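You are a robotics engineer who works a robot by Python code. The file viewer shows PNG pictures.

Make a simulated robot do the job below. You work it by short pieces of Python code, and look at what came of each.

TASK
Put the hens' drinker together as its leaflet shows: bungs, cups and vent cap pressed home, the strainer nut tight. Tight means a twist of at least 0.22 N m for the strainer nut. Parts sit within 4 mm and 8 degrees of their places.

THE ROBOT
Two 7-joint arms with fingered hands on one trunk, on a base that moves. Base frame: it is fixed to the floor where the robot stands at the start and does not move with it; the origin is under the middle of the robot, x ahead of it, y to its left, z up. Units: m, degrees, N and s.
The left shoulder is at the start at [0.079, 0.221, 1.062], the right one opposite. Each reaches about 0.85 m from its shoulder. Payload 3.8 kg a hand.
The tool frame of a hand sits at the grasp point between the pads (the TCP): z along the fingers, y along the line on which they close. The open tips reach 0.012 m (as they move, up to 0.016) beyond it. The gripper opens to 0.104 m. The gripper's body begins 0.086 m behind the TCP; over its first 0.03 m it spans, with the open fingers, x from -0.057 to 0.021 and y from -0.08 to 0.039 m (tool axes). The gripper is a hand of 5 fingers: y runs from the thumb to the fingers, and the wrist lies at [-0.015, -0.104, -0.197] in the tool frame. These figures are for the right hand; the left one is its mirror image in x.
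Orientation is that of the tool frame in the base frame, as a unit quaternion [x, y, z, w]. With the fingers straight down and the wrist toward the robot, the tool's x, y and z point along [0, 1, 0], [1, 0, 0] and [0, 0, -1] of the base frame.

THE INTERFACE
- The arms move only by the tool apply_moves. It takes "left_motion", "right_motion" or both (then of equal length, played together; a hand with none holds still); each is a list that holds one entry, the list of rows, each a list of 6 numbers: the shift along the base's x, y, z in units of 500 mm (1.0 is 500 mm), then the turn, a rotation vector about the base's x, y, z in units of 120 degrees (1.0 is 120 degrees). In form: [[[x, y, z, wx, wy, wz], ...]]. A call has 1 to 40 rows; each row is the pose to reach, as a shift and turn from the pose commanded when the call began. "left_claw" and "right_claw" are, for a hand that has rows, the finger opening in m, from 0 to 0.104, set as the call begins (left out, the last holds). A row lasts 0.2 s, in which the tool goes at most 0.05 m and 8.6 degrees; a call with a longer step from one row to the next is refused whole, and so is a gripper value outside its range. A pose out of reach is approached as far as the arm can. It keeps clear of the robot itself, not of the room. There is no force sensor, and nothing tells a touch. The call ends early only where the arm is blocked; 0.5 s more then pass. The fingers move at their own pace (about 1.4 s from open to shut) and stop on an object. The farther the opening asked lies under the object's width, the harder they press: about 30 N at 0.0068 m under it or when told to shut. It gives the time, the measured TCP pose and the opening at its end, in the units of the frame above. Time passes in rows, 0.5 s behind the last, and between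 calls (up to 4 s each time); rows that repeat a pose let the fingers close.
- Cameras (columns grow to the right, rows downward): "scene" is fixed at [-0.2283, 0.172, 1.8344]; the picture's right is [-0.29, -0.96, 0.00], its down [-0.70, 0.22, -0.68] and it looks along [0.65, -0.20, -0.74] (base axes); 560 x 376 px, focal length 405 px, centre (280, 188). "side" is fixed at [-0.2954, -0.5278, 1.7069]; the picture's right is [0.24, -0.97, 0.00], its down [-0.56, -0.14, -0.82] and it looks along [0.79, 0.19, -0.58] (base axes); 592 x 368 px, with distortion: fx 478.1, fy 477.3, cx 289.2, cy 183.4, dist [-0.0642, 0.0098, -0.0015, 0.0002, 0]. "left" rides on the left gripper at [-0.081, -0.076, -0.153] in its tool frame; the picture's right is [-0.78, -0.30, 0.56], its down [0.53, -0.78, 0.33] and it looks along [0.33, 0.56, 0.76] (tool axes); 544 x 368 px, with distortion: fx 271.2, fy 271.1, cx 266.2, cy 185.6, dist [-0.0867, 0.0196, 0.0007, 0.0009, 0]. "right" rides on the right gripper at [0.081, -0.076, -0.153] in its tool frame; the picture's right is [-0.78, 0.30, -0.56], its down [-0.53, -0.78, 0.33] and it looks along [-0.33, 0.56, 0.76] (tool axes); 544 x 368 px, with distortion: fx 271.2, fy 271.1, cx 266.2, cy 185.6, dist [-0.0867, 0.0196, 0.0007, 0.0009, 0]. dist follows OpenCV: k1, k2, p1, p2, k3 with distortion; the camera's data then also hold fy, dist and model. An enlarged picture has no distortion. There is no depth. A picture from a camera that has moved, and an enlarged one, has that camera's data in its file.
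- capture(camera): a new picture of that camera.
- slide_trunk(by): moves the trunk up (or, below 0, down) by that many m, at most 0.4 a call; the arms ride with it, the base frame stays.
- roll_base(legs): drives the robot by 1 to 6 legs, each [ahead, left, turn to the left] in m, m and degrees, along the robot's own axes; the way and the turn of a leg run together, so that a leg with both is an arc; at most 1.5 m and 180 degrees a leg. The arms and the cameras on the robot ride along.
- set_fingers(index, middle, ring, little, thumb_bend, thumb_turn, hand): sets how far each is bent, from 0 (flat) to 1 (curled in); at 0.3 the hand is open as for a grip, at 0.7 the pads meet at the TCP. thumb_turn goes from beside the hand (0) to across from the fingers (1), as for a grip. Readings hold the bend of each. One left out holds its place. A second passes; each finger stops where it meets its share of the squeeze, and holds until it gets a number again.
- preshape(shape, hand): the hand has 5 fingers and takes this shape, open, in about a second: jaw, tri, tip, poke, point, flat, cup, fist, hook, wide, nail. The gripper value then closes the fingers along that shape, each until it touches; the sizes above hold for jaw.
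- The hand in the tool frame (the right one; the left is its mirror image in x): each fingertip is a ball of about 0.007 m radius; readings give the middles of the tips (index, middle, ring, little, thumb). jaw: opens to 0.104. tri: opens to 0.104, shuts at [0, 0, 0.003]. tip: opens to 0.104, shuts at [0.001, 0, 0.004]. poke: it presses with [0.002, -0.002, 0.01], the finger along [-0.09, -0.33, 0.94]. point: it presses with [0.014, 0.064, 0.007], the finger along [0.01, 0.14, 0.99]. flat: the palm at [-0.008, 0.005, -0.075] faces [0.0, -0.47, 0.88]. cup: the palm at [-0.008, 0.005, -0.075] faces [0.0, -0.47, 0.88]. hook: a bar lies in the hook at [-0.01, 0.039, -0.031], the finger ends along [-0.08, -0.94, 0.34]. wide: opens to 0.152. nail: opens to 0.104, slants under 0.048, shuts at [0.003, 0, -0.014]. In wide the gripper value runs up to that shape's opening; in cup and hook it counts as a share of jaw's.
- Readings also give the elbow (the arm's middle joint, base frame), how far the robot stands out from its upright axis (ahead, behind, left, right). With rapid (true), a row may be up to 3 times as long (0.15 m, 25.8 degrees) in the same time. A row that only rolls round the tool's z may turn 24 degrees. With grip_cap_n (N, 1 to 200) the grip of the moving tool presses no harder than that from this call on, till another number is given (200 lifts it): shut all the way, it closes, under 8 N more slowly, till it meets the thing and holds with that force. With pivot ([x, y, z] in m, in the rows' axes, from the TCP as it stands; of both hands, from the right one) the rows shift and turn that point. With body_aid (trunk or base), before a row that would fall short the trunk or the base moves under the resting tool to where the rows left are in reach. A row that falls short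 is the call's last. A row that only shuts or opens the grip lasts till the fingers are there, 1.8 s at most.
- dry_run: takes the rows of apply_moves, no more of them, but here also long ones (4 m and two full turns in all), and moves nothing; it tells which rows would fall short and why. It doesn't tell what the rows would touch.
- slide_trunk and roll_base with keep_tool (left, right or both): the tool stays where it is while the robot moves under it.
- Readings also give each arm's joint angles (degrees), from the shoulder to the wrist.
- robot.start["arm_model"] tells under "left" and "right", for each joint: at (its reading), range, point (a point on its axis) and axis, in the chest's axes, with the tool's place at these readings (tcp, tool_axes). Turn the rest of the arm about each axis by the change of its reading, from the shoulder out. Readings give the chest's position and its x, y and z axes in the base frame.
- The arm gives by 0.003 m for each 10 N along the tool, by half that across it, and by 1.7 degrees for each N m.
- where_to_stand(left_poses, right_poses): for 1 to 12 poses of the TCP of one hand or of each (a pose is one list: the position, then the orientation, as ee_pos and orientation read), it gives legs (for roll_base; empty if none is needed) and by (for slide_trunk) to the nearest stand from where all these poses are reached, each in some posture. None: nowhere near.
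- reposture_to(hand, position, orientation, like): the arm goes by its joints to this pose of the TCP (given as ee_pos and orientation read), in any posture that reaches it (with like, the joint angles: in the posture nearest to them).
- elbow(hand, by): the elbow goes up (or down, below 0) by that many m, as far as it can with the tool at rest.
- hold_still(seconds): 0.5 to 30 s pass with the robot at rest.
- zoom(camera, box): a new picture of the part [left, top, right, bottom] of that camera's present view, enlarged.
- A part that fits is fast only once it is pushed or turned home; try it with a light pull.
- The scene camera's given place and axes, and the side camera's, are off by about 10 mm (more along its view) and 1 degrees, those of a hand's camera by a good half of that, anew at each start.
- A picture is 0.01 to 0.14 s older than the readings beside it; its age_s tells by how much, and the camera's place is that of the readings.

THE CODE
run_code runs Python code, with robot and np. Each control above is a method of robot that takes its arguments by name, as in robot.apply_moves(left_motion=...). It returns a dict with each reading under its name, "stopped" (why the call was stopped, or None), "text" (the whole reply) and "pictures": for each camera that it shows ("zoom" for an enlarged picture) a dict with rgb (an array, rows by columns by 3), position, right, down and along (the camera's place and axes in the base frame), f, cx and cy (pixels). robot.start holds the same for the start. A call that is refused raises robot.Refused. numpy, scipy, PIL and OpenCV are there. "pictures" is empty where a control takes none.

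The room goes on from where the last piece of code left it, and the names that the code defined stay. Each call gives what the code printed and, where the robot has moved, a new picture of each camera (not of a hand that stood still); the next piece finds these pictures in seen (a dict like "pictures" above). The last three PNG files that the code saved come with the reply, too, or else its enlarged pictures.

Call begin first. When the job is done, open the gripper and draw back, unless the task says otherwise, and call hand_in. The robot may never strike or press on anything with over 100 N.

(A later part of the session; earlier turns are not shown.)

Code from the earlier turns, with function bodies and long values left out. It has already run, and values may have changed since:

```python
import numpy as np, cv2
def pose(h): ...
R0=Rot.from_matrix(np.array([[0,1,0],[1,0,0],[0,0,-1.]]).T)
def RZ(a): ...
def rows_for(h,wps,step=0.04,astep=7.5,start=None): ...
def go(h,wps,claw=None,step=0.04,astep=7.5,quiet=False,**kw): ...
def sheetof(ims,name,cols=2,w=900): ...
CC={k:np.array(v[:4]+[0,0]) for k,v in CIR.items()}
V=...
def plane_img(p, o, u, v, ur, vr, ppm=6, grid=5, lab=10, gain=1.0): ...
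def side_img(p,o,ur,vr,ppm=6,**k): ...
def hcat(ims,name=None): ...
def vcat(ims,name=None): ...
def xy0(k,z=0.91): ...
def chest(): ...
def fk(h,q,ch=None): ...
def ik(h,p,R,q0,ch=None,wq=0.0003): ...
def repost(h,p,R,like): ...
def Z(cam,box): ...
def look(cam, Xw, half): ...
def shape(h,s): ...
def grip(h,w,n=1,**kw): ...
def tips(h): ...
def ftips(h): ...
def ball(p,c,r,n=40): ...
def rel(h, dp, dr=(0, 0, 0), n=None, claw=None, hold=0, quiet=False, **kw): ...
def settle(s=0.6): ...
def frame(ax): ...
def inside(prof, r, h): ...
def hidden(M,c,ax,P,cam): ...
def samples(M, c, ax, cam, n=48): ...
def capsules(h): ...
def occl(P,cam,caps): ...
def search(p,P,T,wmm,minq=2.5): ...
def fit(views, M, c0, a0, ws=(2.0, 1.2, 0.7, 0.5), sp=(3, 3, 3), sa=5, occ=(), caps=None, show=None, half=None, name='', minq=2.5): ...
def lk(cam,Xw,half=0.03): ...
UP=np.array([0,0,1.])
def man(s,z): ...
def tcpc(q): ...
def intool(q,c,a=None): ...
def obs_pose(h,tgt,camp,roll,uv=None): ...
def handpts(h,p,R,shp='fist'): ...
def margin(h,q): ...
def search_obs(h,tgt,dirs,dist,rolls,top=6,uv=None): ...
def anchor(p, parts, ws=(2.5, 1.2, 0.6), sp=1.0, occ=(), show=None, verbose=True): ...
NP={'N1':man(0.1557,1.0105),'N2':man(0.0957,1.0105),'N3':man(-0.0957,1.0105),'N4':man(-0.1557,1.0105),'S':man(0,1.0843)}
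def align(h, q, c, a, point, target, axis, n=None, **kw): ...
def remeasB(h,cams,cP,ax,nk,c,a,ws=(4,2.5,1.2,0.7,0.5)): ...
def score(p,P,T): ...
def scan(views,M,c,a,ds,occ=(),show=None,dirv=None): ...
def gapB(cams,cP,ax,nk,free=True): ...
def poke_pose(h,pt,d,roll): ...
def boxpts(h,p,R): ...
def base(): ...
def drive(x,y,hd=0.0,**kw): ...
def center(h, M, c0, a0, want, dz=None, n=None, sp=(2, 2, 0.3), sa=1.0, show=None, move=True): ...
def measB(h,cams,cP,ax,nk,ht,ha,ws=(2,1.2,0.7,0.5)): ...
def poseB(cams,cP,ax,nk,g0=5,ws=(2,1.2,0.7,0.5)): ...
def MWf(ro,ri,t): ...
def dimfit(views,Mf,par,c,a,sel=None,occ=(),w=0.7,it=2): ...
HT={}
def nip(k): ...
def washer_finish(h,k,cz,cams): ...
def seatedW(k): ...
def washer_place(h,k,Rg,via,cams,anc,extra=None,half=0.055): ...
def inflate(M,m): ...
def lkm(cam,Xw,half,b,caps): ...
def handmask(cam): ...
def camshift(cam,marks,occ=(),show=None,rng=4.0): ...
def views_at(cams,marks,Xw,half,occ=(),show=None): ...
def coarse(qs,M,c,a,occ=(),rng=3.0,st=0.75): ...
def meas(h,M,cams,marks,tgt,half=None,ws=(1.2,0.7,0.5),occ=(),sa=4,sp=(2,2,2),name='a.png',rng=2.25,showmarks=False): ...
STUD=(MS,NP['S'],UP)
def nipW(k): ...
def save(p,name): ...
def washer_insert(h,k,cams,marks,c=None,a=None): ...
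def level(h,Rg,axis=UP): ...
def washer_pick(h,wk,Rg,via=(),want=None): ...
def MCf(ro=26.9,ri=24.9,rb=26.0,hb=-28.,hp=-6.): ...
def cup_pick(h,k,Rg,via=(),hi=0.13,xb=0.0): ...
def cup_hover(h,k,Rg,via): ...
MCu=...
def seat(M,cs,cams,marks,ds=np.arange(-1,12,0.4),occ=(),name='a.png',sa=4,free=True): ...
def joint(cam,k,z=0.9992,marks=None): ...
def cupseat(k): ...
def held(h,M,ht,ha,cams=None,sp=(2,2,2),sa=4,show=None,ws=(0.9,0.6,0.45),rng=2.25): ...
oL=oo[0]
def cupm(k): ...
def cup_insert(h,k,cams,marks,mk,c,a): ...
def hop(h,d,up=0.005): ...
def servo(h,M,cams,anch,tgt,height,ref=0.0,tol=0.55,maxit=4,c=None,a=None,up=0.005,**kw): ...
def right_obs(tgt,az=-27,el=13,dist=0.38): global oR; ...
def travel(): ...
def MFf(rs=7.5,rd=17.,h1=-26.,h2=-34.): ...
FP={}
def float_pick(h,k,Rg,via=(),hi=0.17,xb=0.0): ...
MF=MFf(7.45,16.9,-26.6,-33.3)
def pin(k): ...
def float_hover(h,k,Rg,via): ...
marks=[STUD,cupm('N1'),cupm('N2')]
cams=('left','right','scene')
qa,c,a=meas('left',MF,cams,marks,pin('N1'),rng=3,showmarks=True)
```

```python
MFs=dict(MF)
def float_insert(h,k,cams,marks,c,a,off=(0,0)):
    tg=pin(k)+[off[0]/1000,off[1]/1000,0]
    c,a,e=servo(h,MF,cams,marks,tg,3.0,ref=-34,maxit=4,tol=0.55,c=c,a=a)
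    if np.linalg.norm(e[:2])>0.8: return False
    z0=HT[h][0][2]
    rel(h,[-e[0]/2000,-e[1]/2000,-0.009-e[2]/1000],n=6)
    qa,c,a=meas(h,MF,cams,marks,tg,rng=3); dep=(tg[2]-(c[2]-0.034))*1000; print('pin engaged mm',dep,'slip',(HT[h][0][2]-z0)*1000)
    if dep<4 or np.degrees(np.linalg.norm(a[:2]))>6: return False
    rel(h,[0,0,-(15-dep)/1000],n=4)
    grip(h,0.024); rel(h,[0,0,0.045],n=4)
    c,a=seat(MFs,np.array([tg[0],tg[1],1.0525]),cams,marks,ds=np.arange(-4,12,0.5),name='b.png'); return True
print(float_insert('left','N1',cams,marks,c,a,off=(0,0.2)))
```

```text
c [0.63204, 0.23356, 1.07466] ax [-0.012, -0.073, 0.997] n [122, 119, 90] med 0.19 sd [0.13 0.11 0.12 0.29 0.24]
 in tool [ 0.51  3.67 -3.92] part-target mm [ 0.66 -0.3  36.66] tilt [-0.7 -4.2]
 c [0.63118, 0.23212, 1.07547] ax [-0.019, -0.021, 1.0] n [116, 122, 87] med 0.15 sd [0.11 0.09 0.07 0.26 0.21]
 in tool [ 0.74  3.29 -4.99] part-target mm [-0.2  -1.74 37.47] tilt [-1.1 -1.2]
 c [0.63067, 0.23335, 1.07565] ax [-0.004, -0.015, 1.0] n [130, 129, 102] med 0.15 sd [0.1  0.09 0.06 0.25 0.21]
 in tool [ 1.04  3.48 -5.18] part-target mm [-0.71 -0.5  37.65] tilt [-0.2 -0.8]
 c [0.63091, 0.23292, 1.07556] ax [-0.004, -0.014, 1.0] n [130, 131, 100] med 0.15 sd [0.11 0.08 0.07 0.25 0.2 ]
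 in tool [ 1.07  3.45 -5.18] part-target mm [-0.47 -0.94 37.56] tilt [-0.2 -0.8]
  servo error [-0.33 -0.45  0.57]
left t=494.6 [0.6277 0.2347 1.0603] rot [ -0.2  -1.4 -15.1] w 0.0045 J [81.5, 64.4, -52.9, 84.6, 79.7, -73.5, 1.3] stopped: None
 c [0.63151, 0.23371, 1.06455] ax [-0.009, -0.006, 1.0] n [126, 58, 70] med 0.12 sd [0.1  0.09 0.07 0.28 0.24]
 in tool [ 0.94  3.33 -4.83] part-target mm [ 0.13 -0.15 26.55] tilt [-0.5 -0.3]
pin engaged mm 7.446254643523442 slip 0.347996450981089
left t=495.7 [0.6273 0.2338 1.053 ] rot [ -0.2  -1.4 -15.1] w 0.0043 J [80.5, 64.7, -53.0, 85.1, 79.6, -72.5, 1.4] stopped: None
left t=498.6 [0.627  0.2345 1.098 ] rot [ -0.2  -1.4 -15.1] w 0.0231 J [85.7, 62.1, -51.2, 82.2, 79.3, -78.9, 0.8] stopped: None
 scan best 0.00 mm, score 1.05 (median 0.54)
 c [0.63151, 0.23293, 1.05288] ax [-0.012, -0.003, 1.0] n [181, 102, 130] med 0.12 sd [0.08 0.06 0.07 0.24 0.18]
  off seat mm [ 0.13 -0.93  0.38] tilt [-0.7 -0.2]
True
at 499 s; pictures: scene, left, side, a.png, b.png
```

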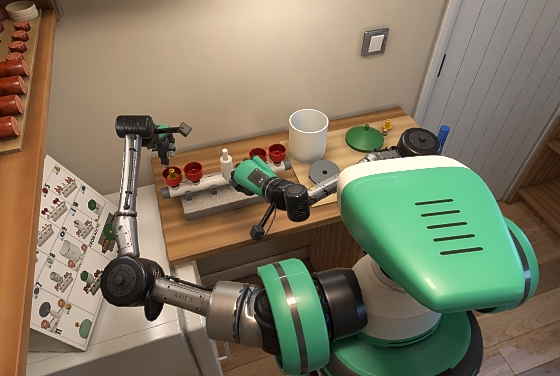

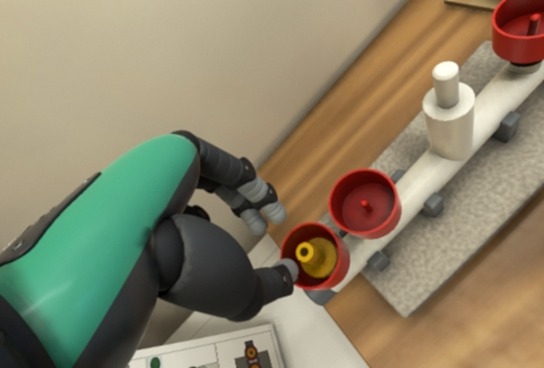

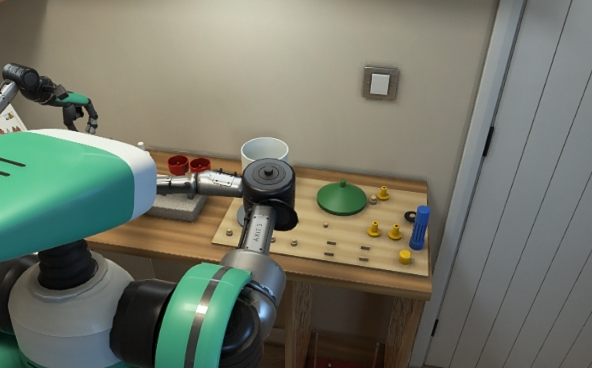

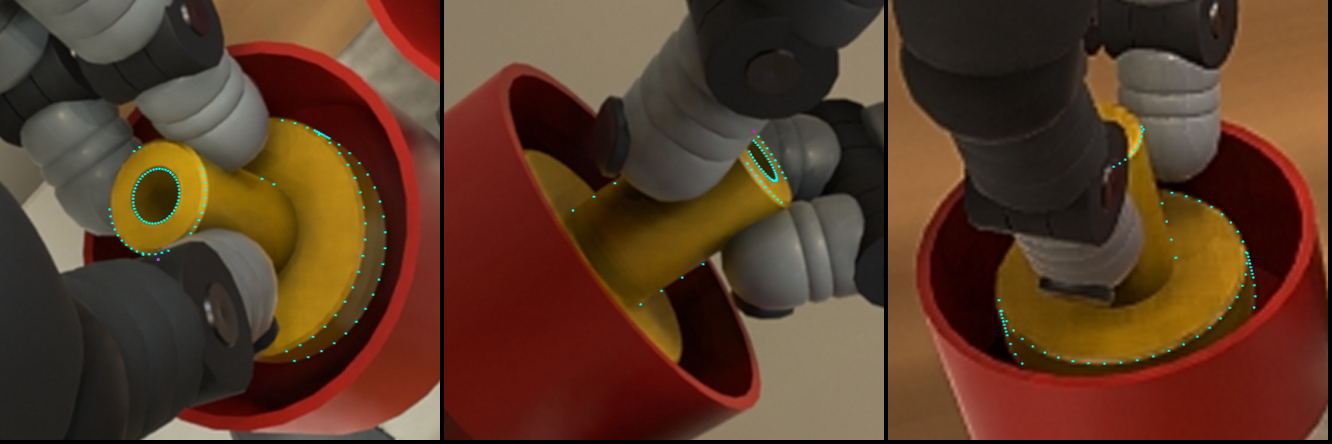

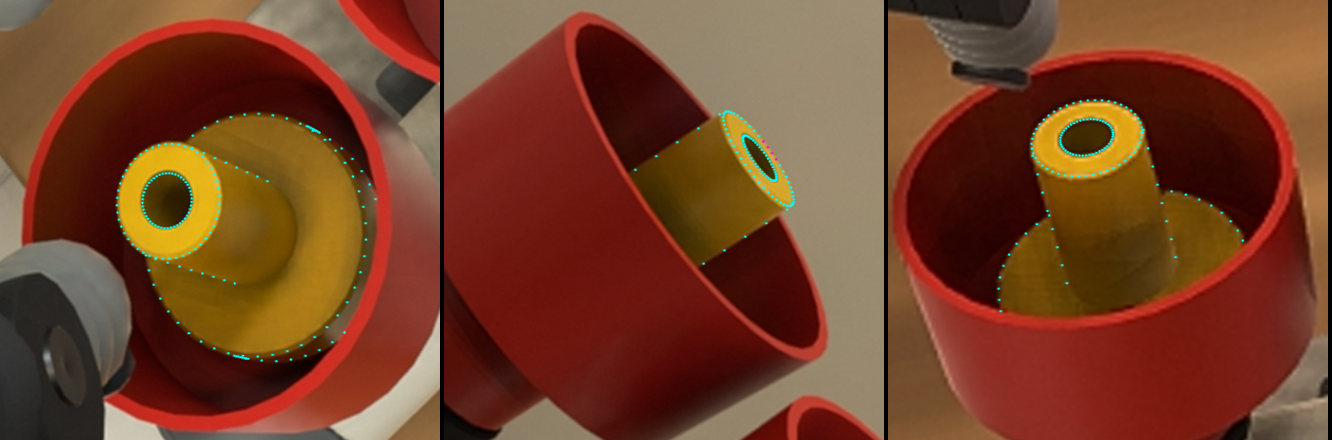

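```python
import inspect
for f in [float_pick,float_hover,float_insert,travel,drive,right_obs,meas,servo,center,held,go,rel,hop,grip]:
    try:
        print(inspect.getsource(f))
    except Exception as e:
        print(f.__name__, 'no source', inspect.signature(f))
print(base(), pose('left'), pose('right'))
```

```text
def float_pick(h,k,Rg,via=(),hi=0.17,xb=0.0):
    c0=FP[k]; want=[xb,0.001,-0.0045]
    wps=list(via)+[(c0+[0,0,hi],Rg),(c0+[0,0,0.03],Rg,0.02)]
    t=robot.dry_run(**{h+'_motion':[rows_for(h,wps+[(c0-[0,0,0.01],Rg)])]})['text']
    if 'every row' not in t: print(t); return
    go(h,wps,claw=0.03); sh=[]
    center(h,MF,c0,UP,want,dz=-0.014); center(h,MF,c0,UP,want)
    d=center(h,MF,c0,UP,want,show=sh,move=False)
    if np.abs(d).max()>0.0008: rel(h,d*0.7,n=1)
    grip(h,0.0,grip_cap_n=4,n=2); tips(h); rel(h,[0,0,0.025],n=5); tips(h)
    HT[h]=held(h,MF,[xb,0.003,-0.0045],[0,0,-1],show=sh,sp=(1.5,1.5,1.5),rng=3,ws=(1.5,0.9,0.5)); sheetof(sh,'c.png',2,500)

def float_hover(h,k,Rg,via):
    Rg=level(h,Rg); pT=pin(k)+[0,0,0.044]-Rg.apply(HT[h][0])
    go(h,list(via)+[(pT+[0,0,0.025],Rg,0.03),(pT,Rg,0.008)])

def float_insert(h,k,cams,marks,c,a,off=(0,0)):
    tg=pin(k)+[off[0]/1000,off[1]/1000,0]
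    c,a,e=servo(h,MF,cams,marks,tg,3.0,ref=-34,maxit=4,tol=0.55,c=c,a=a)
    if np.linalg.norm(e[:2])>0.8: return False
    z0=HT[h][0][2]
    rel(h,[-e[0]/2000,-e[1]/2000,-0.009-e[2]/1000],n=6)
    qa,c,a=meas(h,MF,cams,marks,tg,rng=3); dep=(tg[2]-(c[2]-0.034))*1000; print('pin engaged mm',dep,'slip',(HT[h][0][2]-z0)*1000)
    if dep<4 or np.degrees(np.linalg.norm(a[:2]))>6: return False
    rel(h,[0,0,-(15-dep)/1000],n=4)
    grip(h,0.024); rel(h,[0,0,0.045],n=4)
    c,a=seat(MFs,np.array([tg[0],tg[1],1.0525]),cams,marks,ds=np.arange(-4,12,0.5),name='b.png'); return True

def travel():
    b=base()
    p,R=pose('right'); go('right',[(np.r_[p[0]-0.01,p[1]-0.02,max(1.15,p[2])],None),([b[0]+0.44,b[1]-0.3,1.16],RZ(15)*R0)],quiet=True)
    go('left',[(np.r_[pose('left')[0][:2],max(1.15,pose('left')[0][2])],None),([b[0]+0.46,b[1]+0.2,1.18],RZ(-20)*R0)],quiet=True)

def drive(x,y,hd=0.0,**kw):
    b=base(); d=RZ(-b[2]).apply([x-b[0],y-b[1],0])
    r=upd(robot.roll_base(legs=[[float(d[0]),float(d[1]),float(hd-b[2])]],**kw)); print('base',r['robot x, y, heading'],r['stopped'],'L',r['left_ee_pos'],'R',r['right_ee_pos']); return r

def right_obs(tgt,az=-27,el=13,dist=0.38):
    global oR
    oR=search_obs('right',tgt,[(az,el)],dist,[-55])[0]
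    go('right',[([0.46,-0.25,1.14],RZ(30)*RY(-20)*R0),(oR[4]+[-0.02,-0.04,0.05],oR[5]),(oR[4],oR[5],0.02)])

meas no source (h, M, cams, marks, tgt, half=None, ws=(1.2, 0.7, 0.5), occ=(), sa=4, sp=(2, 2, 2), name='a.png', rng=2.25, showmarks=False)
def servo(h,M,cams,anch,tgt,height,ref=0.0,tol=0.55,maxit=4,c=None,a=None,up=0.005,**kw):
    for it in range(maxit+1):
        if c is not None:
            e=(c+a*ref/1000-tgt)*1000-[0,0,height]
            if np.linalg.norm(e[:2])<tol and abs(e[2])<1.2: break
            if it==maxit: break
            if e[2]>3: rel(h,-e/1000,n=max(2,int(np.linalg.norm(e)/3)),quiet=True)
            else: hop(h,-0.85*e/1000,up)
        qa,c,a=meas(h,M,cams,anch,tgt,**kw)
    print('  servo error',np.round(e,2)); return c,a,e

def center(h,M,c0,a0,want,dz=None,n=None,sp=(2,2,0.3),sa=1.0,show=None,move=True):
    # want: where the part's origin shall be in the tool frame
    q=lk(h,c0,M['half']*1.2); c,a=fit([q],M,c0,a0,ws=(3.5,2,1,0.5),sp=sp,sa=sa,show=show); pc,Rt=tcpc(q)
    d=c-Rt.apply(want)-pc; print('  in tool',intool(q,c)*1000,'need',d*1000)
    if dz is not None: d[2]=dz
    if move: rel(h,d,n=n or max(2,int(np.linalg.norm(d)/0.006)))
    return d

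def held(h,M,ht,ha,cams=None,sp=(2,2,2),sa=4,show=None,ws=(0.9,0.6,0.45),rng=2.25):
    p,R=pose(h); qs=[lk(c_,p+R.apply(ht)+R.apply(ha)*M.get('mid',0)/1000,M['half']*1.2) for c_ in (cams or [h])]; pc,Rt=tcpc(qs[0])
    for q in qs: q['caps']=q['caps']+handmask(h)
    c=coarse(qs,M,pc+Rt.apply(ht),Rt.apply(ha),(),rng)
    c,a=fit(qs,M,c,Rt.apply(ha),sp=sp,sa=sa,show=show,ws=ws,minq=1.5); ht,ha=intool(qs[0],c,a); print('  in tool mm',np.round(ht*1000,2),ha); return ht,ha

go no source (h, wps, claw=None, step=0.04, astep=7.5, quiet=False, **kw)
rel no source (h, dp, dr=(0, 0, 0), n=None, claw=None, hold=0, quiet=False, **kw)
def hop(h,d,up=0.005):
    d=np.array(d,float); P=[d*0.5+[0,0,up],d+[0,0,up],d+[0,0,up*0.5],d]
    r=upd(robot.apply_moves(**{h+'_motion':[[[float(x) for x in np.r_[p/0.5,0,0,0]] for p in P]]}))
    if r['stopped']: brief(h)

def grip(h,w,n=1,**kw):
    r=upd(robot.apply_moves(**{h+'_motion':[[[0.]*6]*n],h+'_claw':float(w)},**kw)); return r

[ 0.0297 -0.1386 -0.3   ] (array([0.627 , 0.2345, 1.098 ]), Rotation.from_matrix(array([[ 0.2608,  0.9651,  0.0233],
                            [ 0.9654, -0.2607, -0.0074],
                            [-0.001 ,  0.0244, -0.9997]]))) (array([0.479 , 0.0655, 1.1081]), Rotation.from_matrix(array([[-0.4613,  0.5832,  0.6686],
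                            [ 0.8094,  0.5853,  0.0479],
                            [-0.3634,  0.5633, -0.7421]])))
at 499 s; pictures: none, as the robot has not moved
```

```python
travel(); drive(0.05,-0.58); float_pick('left','F3',RZ(-5)*R0,xb=0.0008)
```

```text
base [0.0511, -0.5727, 0.1] None L [0.5142, -0.3711, 1.1808] R [0.4917, -0.8716, 1.1588]
left t=511.0 [ 0.6339 -0.5804  0.9743] rot [-0.2 -0.1 -5.3] w 0.0276 J [87.9, 21.6, -76.9, 90.5, 48.7, -81.5, 61.6] stopped: None
 c [0.63354, -0.58198, 0.94393] ax [-0.002, 0.004, 1.0] n [183] med 0.12 sd [0.13 0.12 0.28 0.25 0.25]
  in tool [-1.5166  0.6248 30.3391] need [ -0.5599  -2.3373 -34.8353]
left t=511.8 [ 0.6331 -0.5834  0.9589] rot [-0.2  0.  -5.3] w 0.0276 J [86.7, 21.4, -77.5, 90.3, 47.6, -80.5, 62.1] stopped: None
 c [0.63251, -0.58248, 0.9437] ax [-0.005, -0.001, 1.0] n [170] med 0.09 sd [0.13 0.13 0.28 0.21 0.23]
  in tool [ 0.3742  0.2887 16.0367] need [ -0.7591  -0.4059 -20.5354]
left t=512.8 [ 0.6324 -0.5843  0.9399] rot [-0.2  0.  -5.3] w 0.0276 J [84.8, 21.4, -78.5, 90.3, 45.6, -79.1, 63.0] stopped: None
 c [0.63351, -0.58315, 0.94367] ax [-0.01, -0.005, 1.0] n [165] med 0.12 sd [0.16 0.14 0.28 0.26 0.25]
  in tool [ 1.3749  1.0958 -4.8974] need [0.1483 0.5643 0.3965]
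tri 0.0042 [0.7, 0.66, 0.99, 1.0, 0.68, 1.0] [[-0.0083, 0.0062, 0.0041], [0.008, 0.0132, 0.004], [0.0255, -0.0072, -0.0609], [0.0361, -0.0067, -0.0667], [-0.0001, -0.0112, 0.0033]]
left t=515.9 [ 0.6327 -0.5848  0.9647] rot [-0.2  0.  -5.3] w 0.0042 J [86.5, 21.1, -76.7, 90.4, 47.4, -81.3, 61.9] stopped: None
tri 0.0042 [0.7, 0.66, 0.99, 1.0, 0.68, 1.0] [[-0.0083, 0.0062, 0.0041], [0.008, 0.0132, 0.004], [0.0256, -0.0059, -0.0615], [0.037, -0.0072, -0.0669], [-0.0001, -0.0112, 0.0033]]
 c [0.6357, -0.58145, 0.96864] ax [-0.01, 0.021, 1.0] n [124] med 0.09 sd [0.47 0.41 0.88 0.43 0.45]
  in tool mm [ 2.85  2.67 -6.25] [ 0.0176 -0.0113 -0.9998]
at 516 s; pictures: scene, right, left, side, c.png
```

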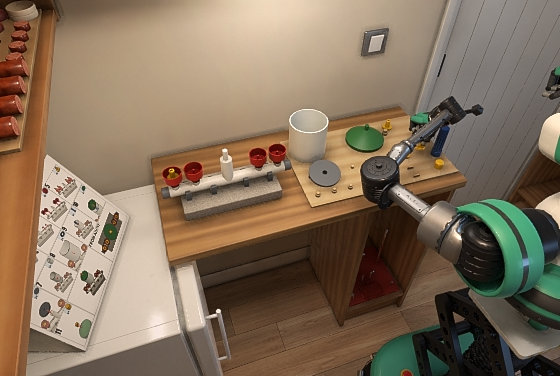

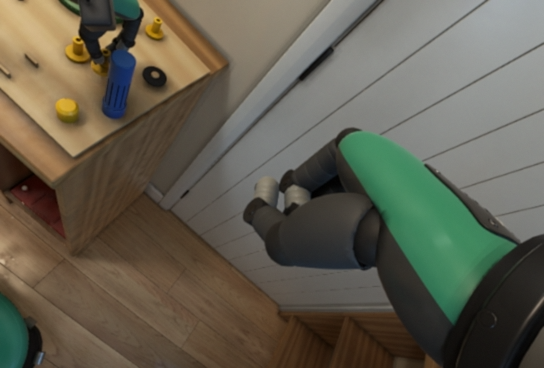

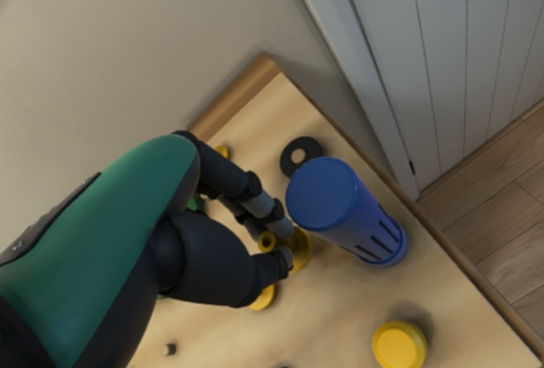

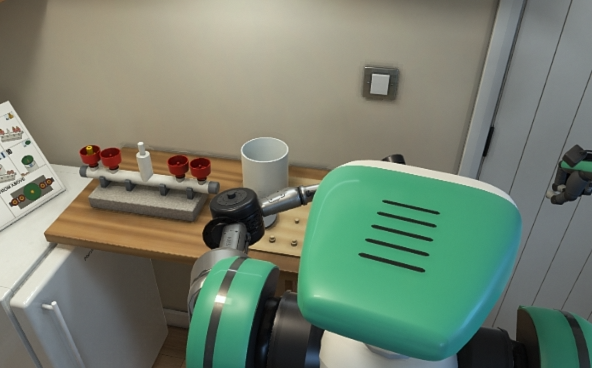

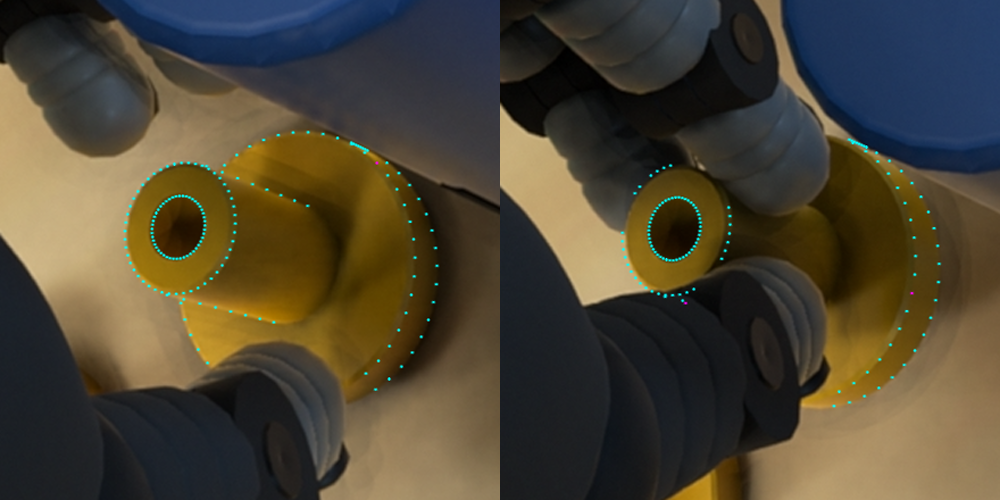

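```python
p,R=pose('left'); b=base()
go('left',[(np.r_[p[:2],1.0],None,0.015),(np.r_[p[:2],1.09],None,0.03),([b[0]+0.48,b[1]+0.2,1.16],RZ(-20)*R0)]); tips('left')
drive(0.03,-0.14)
float_hover('left','N2',RZ(-15)*R0,[([0.55,0.17,1.14],RZ(-15)*R0)])
right_obs(NP['N2']+[0,0,0.035],az=-22,el=16)
cams=('left','right','scene'); marks=[STUD,cupm('N1'),cupm('N2')]
qa,c,a=meas('left',MF,cams,marks,pin('N2'),rng=3)
```

```text
left t=519.0 [ 0.5333 -0.3727  1.1595] rot [  0.2   0.  -19.4] w 0.0049 J [93.7, 58.6, -50.6, 112.6, 82.1, -93.1, 30.7] stopped: None
tri 0.0049 [0.7, 0.66, 1.0, 1.0, 0.68, 1.0] [[-0.0083, 0.0062, 0.0041], [0.0089, 0.0115, 0.0045], [0.0249, -0.0046, -0.0622], [0.0368, -0.007, -0.068], [-0.0005, -0.0109, 0.0032]]
base [0.0283, -0.1471, 0.0] None L [0.5121, 0.0545, 1.1592] R [0.471, -0.4429, 1.1583]
left t=524.5 [0.6293 0.1728 1.075 ] rot [  1.1   0.6 -15.1] w 0.0043 J [83.9, 57.9, -53.1, 87.7, 74.1, -79.4, 9.2] stopped: None
0 m27 az-22 el16 roll-55 [0.4792 0.0252 1.1069] [111.   9. -93. 117.  27. -81.  73.] zmin 1.077 near 0.201 elbow [ 0.36 -0.38  1.23] turn 47
right t=528.1 [0.4798 0.0239 1.1072] rot [-10.4 -41.3  35.3] w 0.0959 J [99.7, 8.5, -84.8, 116.8, 19.9, -85.8, 62.9] stopped: None
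 c [0.63507, 0.17533, 1.07933] ax [0.048, 0.012, 0.999] n [104, 92, 74] med 0.14 sd [0.13 0.12 0.11 0.31 0.28]
 in tool [ 4.92  4.14 -4.18] part-target mm [ 1.63  1.64 41.33] tilt [2.7 0.7]
at 528 s; pictures: scene, right, left, side, a.png
```

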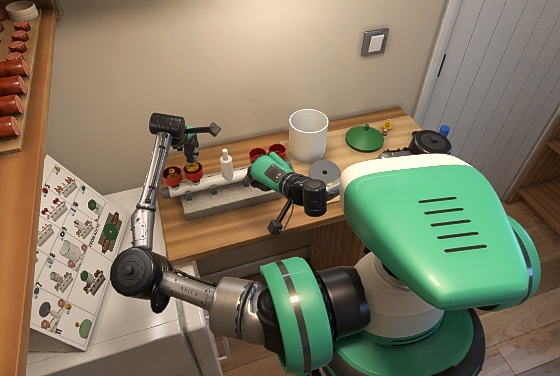

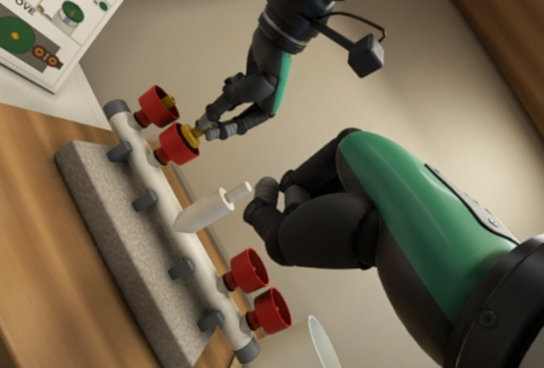

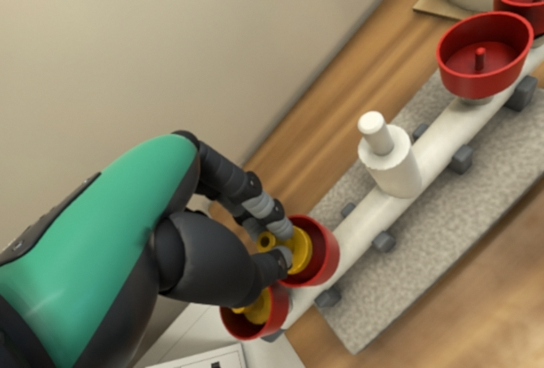

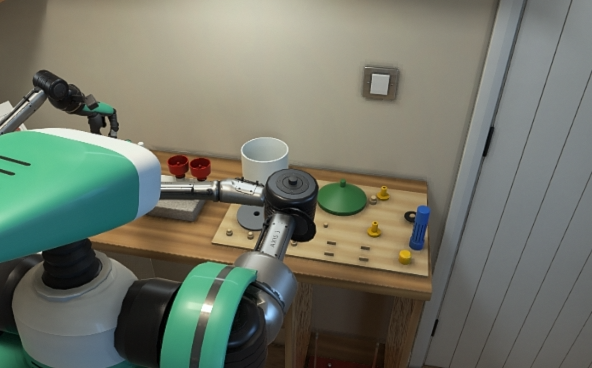

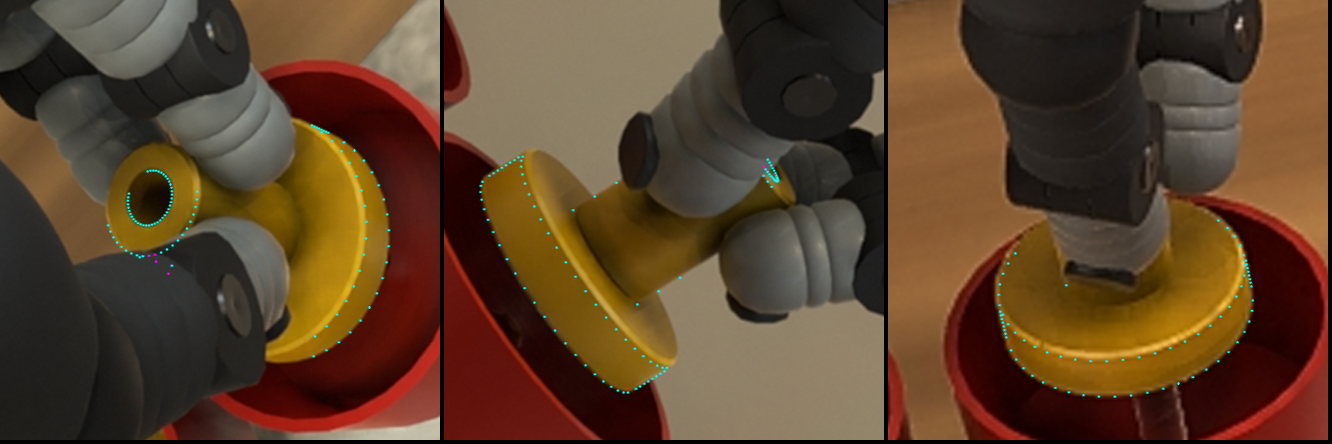

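```python
Rg=level('left',RZ(-15)*R0); pT=pin('N2')+[0,0,0.042]-Rg.apply(HT['left'][0])
go('left',[(pT+[0,0,0.004],Rg,0.008),(pT,Rg,0.008)])
qa,c,a=meas('left',MF,cams,marks,pin('N2'),rng=3)
ok=float_insert('left','N2',cams,marks,c,a); print(ok)
```

```text
left t=528.9 [0.6303 0.1715 1.0752] rot [  2.1  -2.3 -15. ] w 0.0043 J [83.9, 59.9, -54.4, 90.7, 73.3, -76.2, 10.5] stopped: None
 c [0.63656, 0.17403, 1.07848] ax [0.013, 0.003, 1.0] n [116, 94, 71] med 0.15 sd [0.18 0.14 0.13 0.36 0.31]
 in tool [ 5.15  4.48 -3.91] part-target mm [ 3.12  0.34 40.48] tilt [0.8 0.2]
 c [0.63268, 0.17356, 1.07543] ax [0.002, -0.002, 1.0] n [106, 93, 70] med 0.15 sd [0.15 0.12 0.12 0.33 0.28]
 in tool [ 5.01  4.24 -4.03] part-target mm [-0.76 -0.13 37.43] tilt [ 0.1 -0.1]
 c [0.63276, 0.17408, 1.07483] ax [0.003, -0.002, 1.0] n [112, 93, 71] med 0.15 sd [0.21 0.14 0.13 0.41 0.31]
 in tool [ 4.98  4.16 -4.26] part-target mm [-0.68  0.39 36.83] tilt [ 0.1 -0.1]
 c [0.63408, 0.17353, 1.07548] ax [0.006, -0.002, 1.0] n [117, 94, 71] med 0.16 sd [0.17 0.14 0.15 0.38 0.3 ]
 in tool [ 4.97  4.3  -4.25] part-target mm [ 0.64 -0.16 37.48] tilt [ 0.4 -0.1]
  servo error [ 0.42 -0.11  0.48]
left t=533.6 [0.6284 0.1712 1.0622] rot [  2.2  -2.2 -15. ] w 0.0043 J [81.9, 60.9, -54.3, 92.2, 72.9, -74.7, 11.1] stopped: None
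 c [0.63387, 0.1735, 1.06589] ax [0.013, -0.002, 1.0] n [116, 38, 56] med 0.18 sd [0.21 0.18 0.22 0.4  0.4 ]
 in tool [ 5.19  4.52 -3.86] part-target mm [ 0.43 -0.2  27.89] tilt [ 0.7 -0.1]
pin engaged mm 6.106792828424412 slip 0.39365162496845335
left t=534.8 [0.6291 0.1711 1.0531] rot [  2.   -2.3 -15. ] w 0.0048 J [80.8, 61.1, -54.4, 92.5, 72.6, -73.6, 11.2] stopped: None
left t=537.8 [0.6286 0.1711 1.0966] rot [  2.   -2.3 -15. ] w 0.0228 J [85.6, 58.6, -52.6, 89.8, 73.4, -79.5, 10.1] stopped: None
 scan best 0.50 mm, score 1.39 (median 0.70)
 c [0.63394, 0.17391, 1.0529] ax [-0.011, -0.002, 1.0] n [178, 103, 129] med 0.13 sd [0.08 0.05 0.07 0.24 0.18]
  off seat mm [0.5  0.22 0.4 ] tilt [-0.7 -0.1]
True
at 538 s; pictures: scene, left, side, a.png, b.png
```

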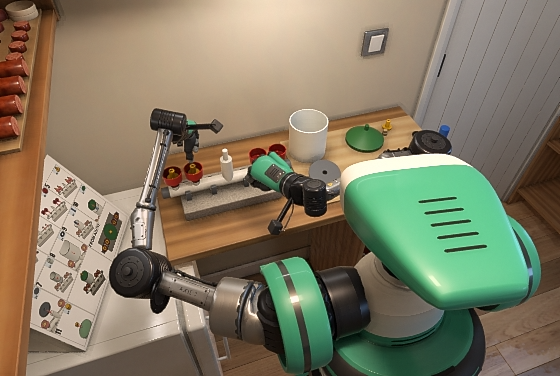

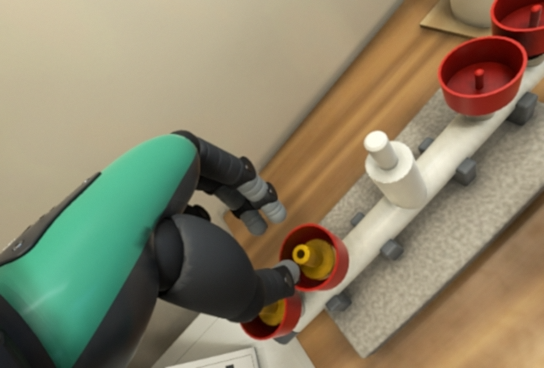

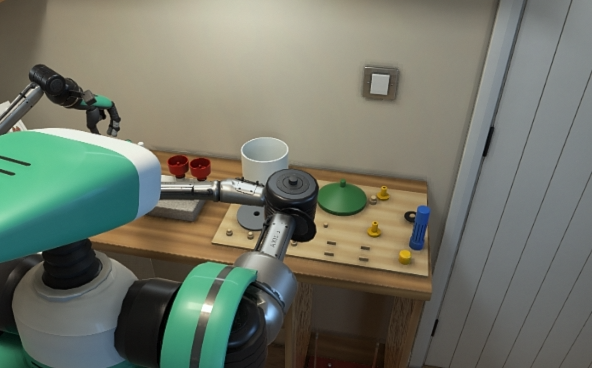

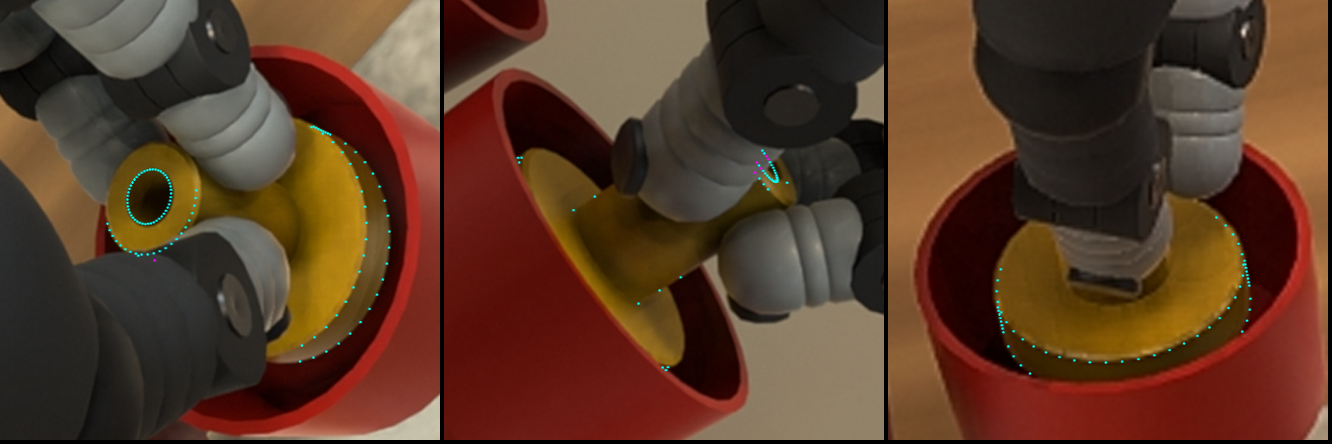

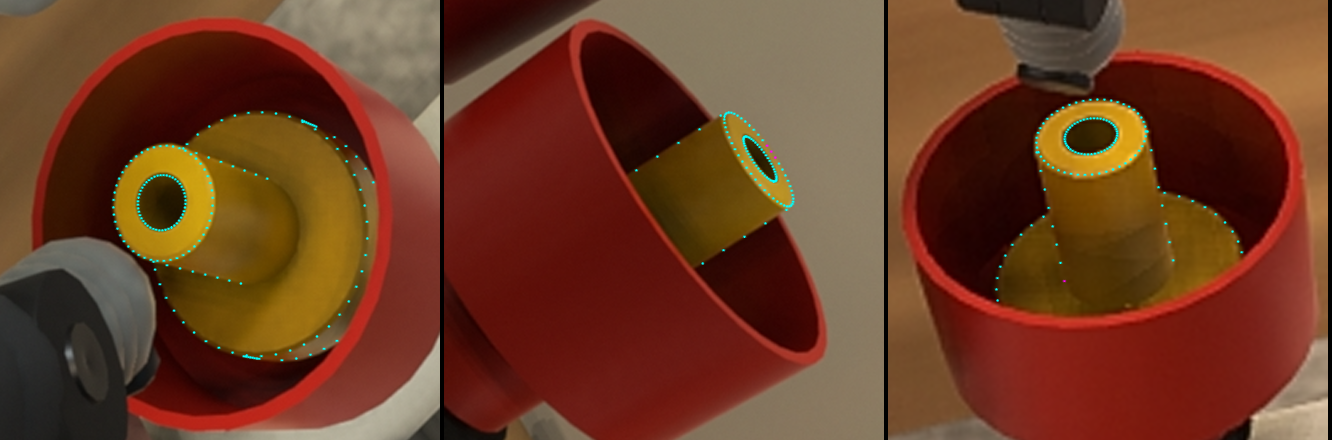

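```python
travel(); shape('right','tri'); shape('left','fist'); drive(0.05,-0.36); float_pick('right','F2',RZ(5)*R0,xb=0.0)
```

```text
base [0.0528, -0.3504, 0.0] None L [0.5101, -0.1549, 1.1796] R [0.4876, -0.6547, 1.1594]
right t=551.4 [ 0.6312 -0.5311  0.9738] rot [0.2 0.1 5. ] w 0.0314 J [79.0, 50.5, -66.1, 103.2, 55.3, -74.8, 45.0] stopped: None
 c [0.63178, -0.53199, 0.94385] ax [-0.004, 0.006, 1.0] n [183] med 0.07 sd [0.14 0.12 0.27 0.22 0.21]
  in tool [-0.5143  0.5665 29.6078] need [ -0.4479  -0.379  -34.1094]
right t=552.2 [ 0.6324 -0.5313  0.9587] rot [0.2 0.  5. ] w 0.0314 J [77.5, 50.8, -66.6, 103.4, 54.0, -73.4, 45.5] stopped: None
 c [0.63016, -0.53045, 0.94361] ax [-0.009, 0.006, 1.0] n [181] med 0.08 sd [0.15 0.13 0.27 0.22 0.23]
  in tool [ 0.0784  0.5431 15.518 ] need [ -0.4459   0.1779 -20.0176]
right t=553.1 [ 0.6324 -0.5318  0.9393] rot [0.2 0.  5. ] w 0.0314 J [75.6, 50.7, -67.3, 103.0, 52.2, -71.3, 46.0] stopped: None
 c [0.63256, -0.53041, 0.94375] ax [-0.006, 0.008, 1.0] n [169] med 0.09 sd [0.16 0.14 0.26 0.24 0.24]
  in tool [ 0.2883  0.0042 -3.8404] need [-1.0173  0.2028 -0.6585]
right t=553.6 [ 0.6322 -0.5309  0.9383] rot [0.2 0.  5. ] w 0.0314 J [75.5, 50.8, -67.3, 103.2, 52.1, -71.3, 46.1] stopped: None
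tri 0.0071 [0.69, 0.69, 0.97, 0.98, 0.65, 1.0] [[0.008, 0.0089, 0.0041], [-0.0082, 0.0078, 0.0035], [-0.0252, -0.0065, -0.0578], [-0.0364, -0.0081, -0.0648], [0.0012, -0.014, 0.003]]
right t=556.8 [ 0.6324 -0.5298  0.9646] rot [0.2 0.  5. ] w 0.0054 J [77.6, 50.4, -65.7, 103.4, 54.2, -74.3, 45.2] stopped: None
tri 0.0054 [0.69, 0.69, 0.99, 1.0, 0.66, 1.0] [[0.008, 0.0089, 0.0041], [-0.0095, 0.0072, 0.0039], [-0.0248, -0.0066, -0.0608], [-0.0367, -0.0069, -0.0674], [0.0007, -0.0142, 0.0028]]
 c [0.63112, -0.53102, 0.96875] ax [0.008, -0.001, 1.0] n [140] med 0.10 sd [0.44 0.4  0.83 0.39 0.41]
  in tool mm [-0.05  0.28 -4.63] [ 0.0025  0.0077 -1.    ]
at 557 s; pictures: scene, right, left, side, c.png
```

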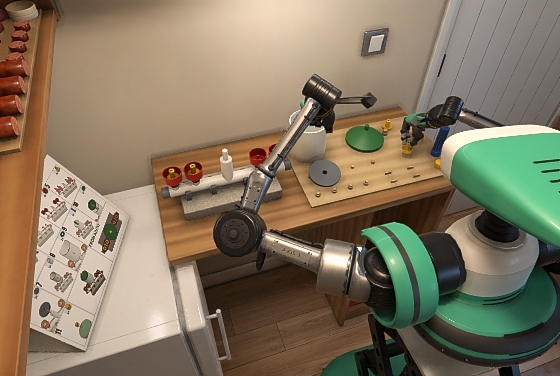

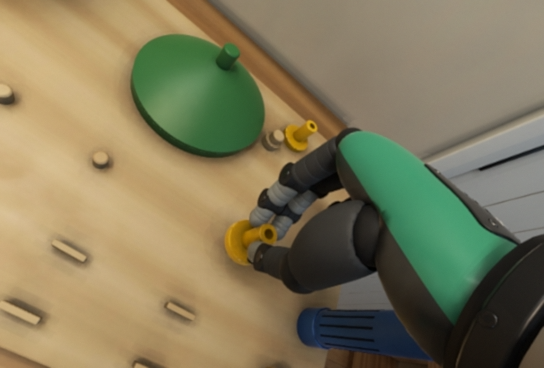

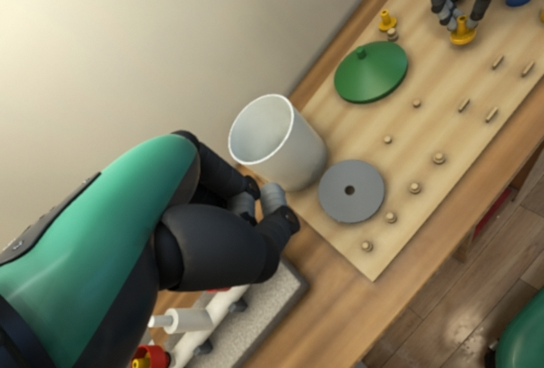

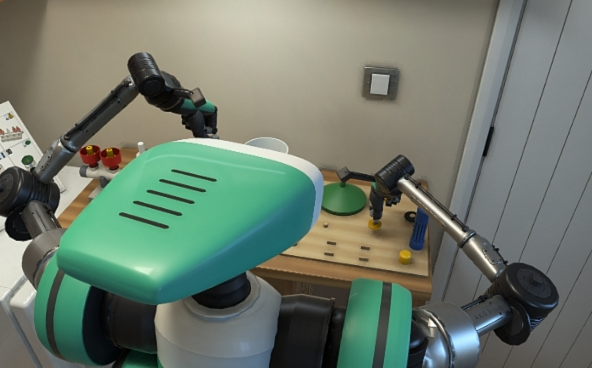

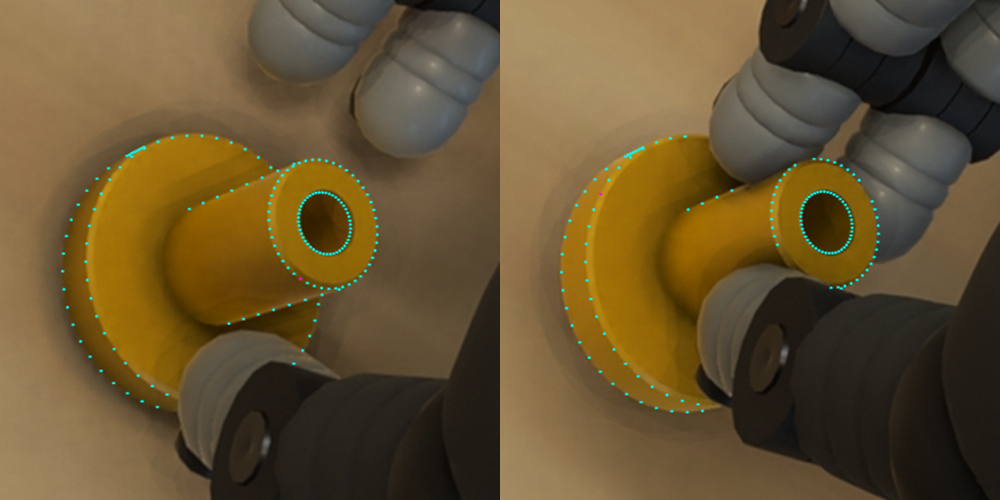

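```python
p,R=pose('right'); b=base()
go('right',[(np.r_[p[:2],1.0],None,0.015),(np.r_[p[:2],1.09],None,0.03),([b[0]+0.48,b[1]-0.2,1.16],RZ(15)*R0)]); tips('right')
drive(0.03,-0.14)
def left_obs(tgt,az=32,el=15,dist=0.36):
    global oL
    oL=search_obs('left',tgt,[(az,el)],dist,[60])[0]
    go('left',[(oL[4]+[-0.02,0.03,0.06],oL[5]),(oL[4],oL[5],0.02)])
left_obs(NP['N4']+[0,0.01,0.035])
float_hover('right','N4',RZ(15)*R0,[([0.57,-0.15,1.15],RZ(15)*R0)])
cams=('right','left','side','scene'); marks=[STUD,cupm('N3'),cupm('N4')]
qa,c,a=meas('right',MF,cams,marks,pin('N4'),rng=3)
```

```text
right t=559.4 [ 0.5331 -0.5516  1.1583] rot [ 0.1 -0.2 15. ] w 0.0062 J [93.7, 58.7, -51.2, 114.0, 79.5, -93.9, 35.6] stopped: None
tri 0.0062 [0.7, 0.7, 1.0, 1.0, 0.65, 1.0] [[0.0087, 0.0077, 0.0043], [-0.0095, 0.0072, 0.0039], [-0.025, -0.0063, -0.0618], [-0.0367, -0.0067, -0.0678], [0.0007, -0.0142, 0.0028]]
base [0.0303, -0.1386, 0.1] None L [0.4867, 0.0574, 1.1799] R [0.5104, -0.3401, 1.1587]
0 m11 az32 el15 roll60 [0.5203 0.0996 1.1014] [ 75.  99. -64. 133.  88. -14. -19.] zmin 1.069 near 0.191 elbow [0.06 0.37 1.18] turn 53
left t=564.7 [0.5186 0.0997 1.1009] rot [ 10.4 -45.3 -46.3] w 0.0 J [66.2, 100.5, -55.7, 133.6, 90.8, -12.1, -20.4] stopped: None
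right t=567.8 [ 0.6429 -0.0789  1.0796] rot [ 0.3 -0.7 15.1] w 0.0062 J [98.0, 9.5, -70.5, 71.7, 57.9, -81.6, 43.9] stopped: None
 c [0.64477, -0.07807, 1.08293] ax [0.044, -0.003, 0.999] n [128, 128, 80, 144] med 0.17 sd [0.13 0.09 0.08 0.32 0.21]
 in tool [-0.36  1.81 -3.53] part-target mm [ 2.69 -0.52 44.93] tilt [ 2.5 -0.1]
at 568 s; pictures: scene, right, left, side, a.png
```

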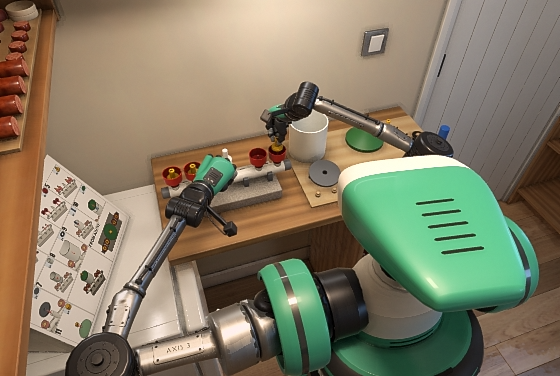

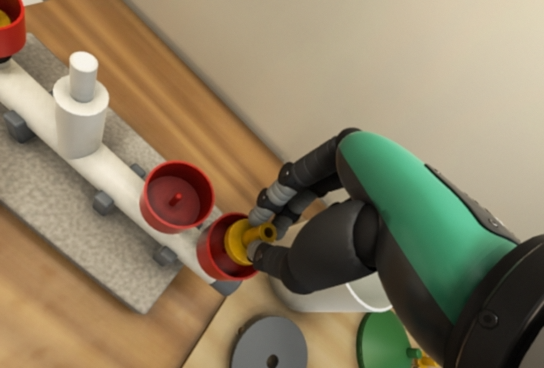

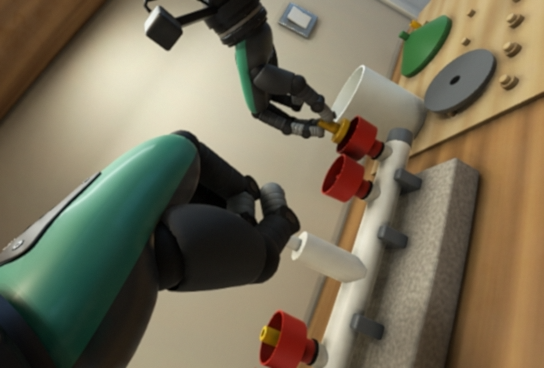

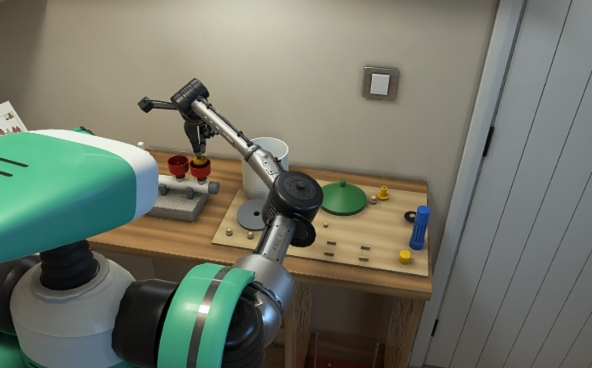

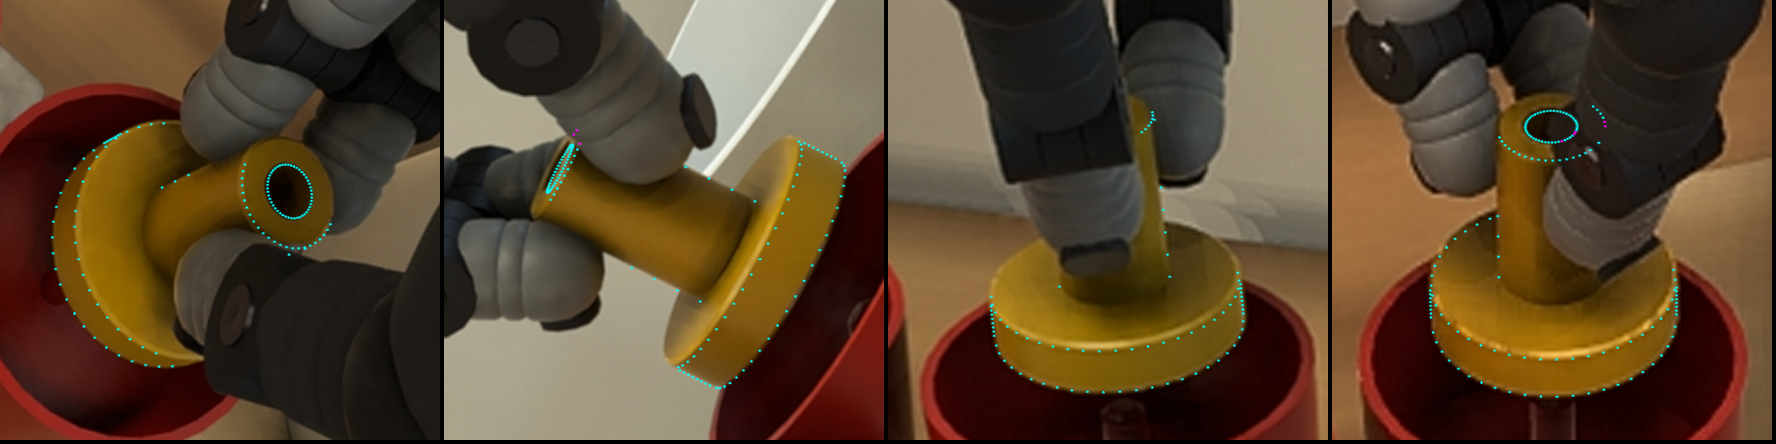

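```python
Rg=level('right',RZ(15)*R0); pT=pin('N4')+[0,0,0.042]-Rg.apply(HT['right'][0])
go('right',[(pT+[0,0,0.004],Rg,0.008),(pT,Rg,0.008)])
qa,c,a=meas('right',MF,cams,marks,pin('N4'),rng=3)
ok=float_insert('right','N4',cams,marks,c,a); print(ok)
```

```text
right t=568.7 [ 0.6391 -0.0768  1.0745] rot [ 0.  -2.6 15. ] w 0.0062 J [97.2, 10.8, -71.2, 75.3, 55.8, -81.0, 46.1] stopped: None
 c [0.64076, -0.07675, 1.07917] ax [-0.006, 0.007, 1.0] n [128, 131, 93, 135] med 0.15 sd [0.09 0.07 0.06 0.22 0.18]
 in tool [ 0.21  1.23 -4.3 ] part-target mm [-1.32  0.81 41.17] tilt [-0.3  0.4]
 c [0.64085, -0.07687, 1.07475] ax [-0.005, 0.008, 1.0] n [134, 126, 95, 141] med 0.15 sd [0.09 0.07 0.06 0.24 0.21]
 in tool [ 0.13  1.27 -4.26] part-target mm [-1.23  0.69 36.75] tilt [-0.3  0.5]
 c [0.64276, -0.0776, 1.07518] ax [-0.01, 0.01, 1.0] n [134, 133, 92, 137] med 0.15 sd [0.09 0.07 0.06 0.23 0.2 ]
 in tool [ 0.08  1.32 -4.23] part-target mm [ 0.68 -0.04 37.18] tilt [-0.6  0.6]
 c [0.64129, -0.07789, 1.07399] ax [-0.033, 0.0, 0.999] n [126, 119, 100, 134] med 0.13 sd [0.09 0.06 0.06 0.23 0.19]
 in tool [-0.37  0.85 -4.01] part-target mm [-0.8  -0.34 35.99] tilt [-1.9  0. ]
  servo error [ 0.34 -0.34 -0.99]
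right t=573.5 [ 0.6404 -0.0782  1.0627] rot [-0.2 -3.1 15.1] w 0.0064 J [95.7, 11.4, -71.6, 76.6, 54.3, -80.2, 46.7] stopped: None
 shift right [ 0. -0.  0.] n [154, 135, 80] med 0.27
 c [0.64104, -0.07855, 1.06696] ax [-0.02, -0.007, 1.0] n [131, 81, 73, 121] med 0.13 sd [0.09 0.07 0.06 0.27 0.19]
 in tool [-0.4   1.48 -3.22] part-target mm [-1.04 -0.99 28.96] tilt [-1.2 -0.4]
pin engaged mm 5.03901604701773 slip 0.7919329546910311
right t=574.7 [ 0.64   -0.0771  1.0515] rot [-0.2 -3.1 15.1] w 0.0049 J [94.7, 11.5, -72.1, 77.0, 53.4, -79.5, 47.2] stopped: None
right t=577.7 [ 0.6387 -0.0773  1.0956] rot [-0.2 -3.1 15.1] w 0.0222 J [98.5, 10.0, -70.0, 74.0, 56.3, -82.3, 45.0] stopped: None
 scan best 0.00 mm, score 1.39 (median 0.71)
 c [0.64141, -0.07697, 1.05285] ax [-0.018, 0.007, 1.0] n [167, 100, 121, 128] med 0.15 sd [0.08 0.06 0.06 0.24 0.19]
  off seat mm [-0.67  0.59  0.35] tilt [-1.1  0.4]
True
at 578 s; pictures: scene, right, side, a.png, b.png
```

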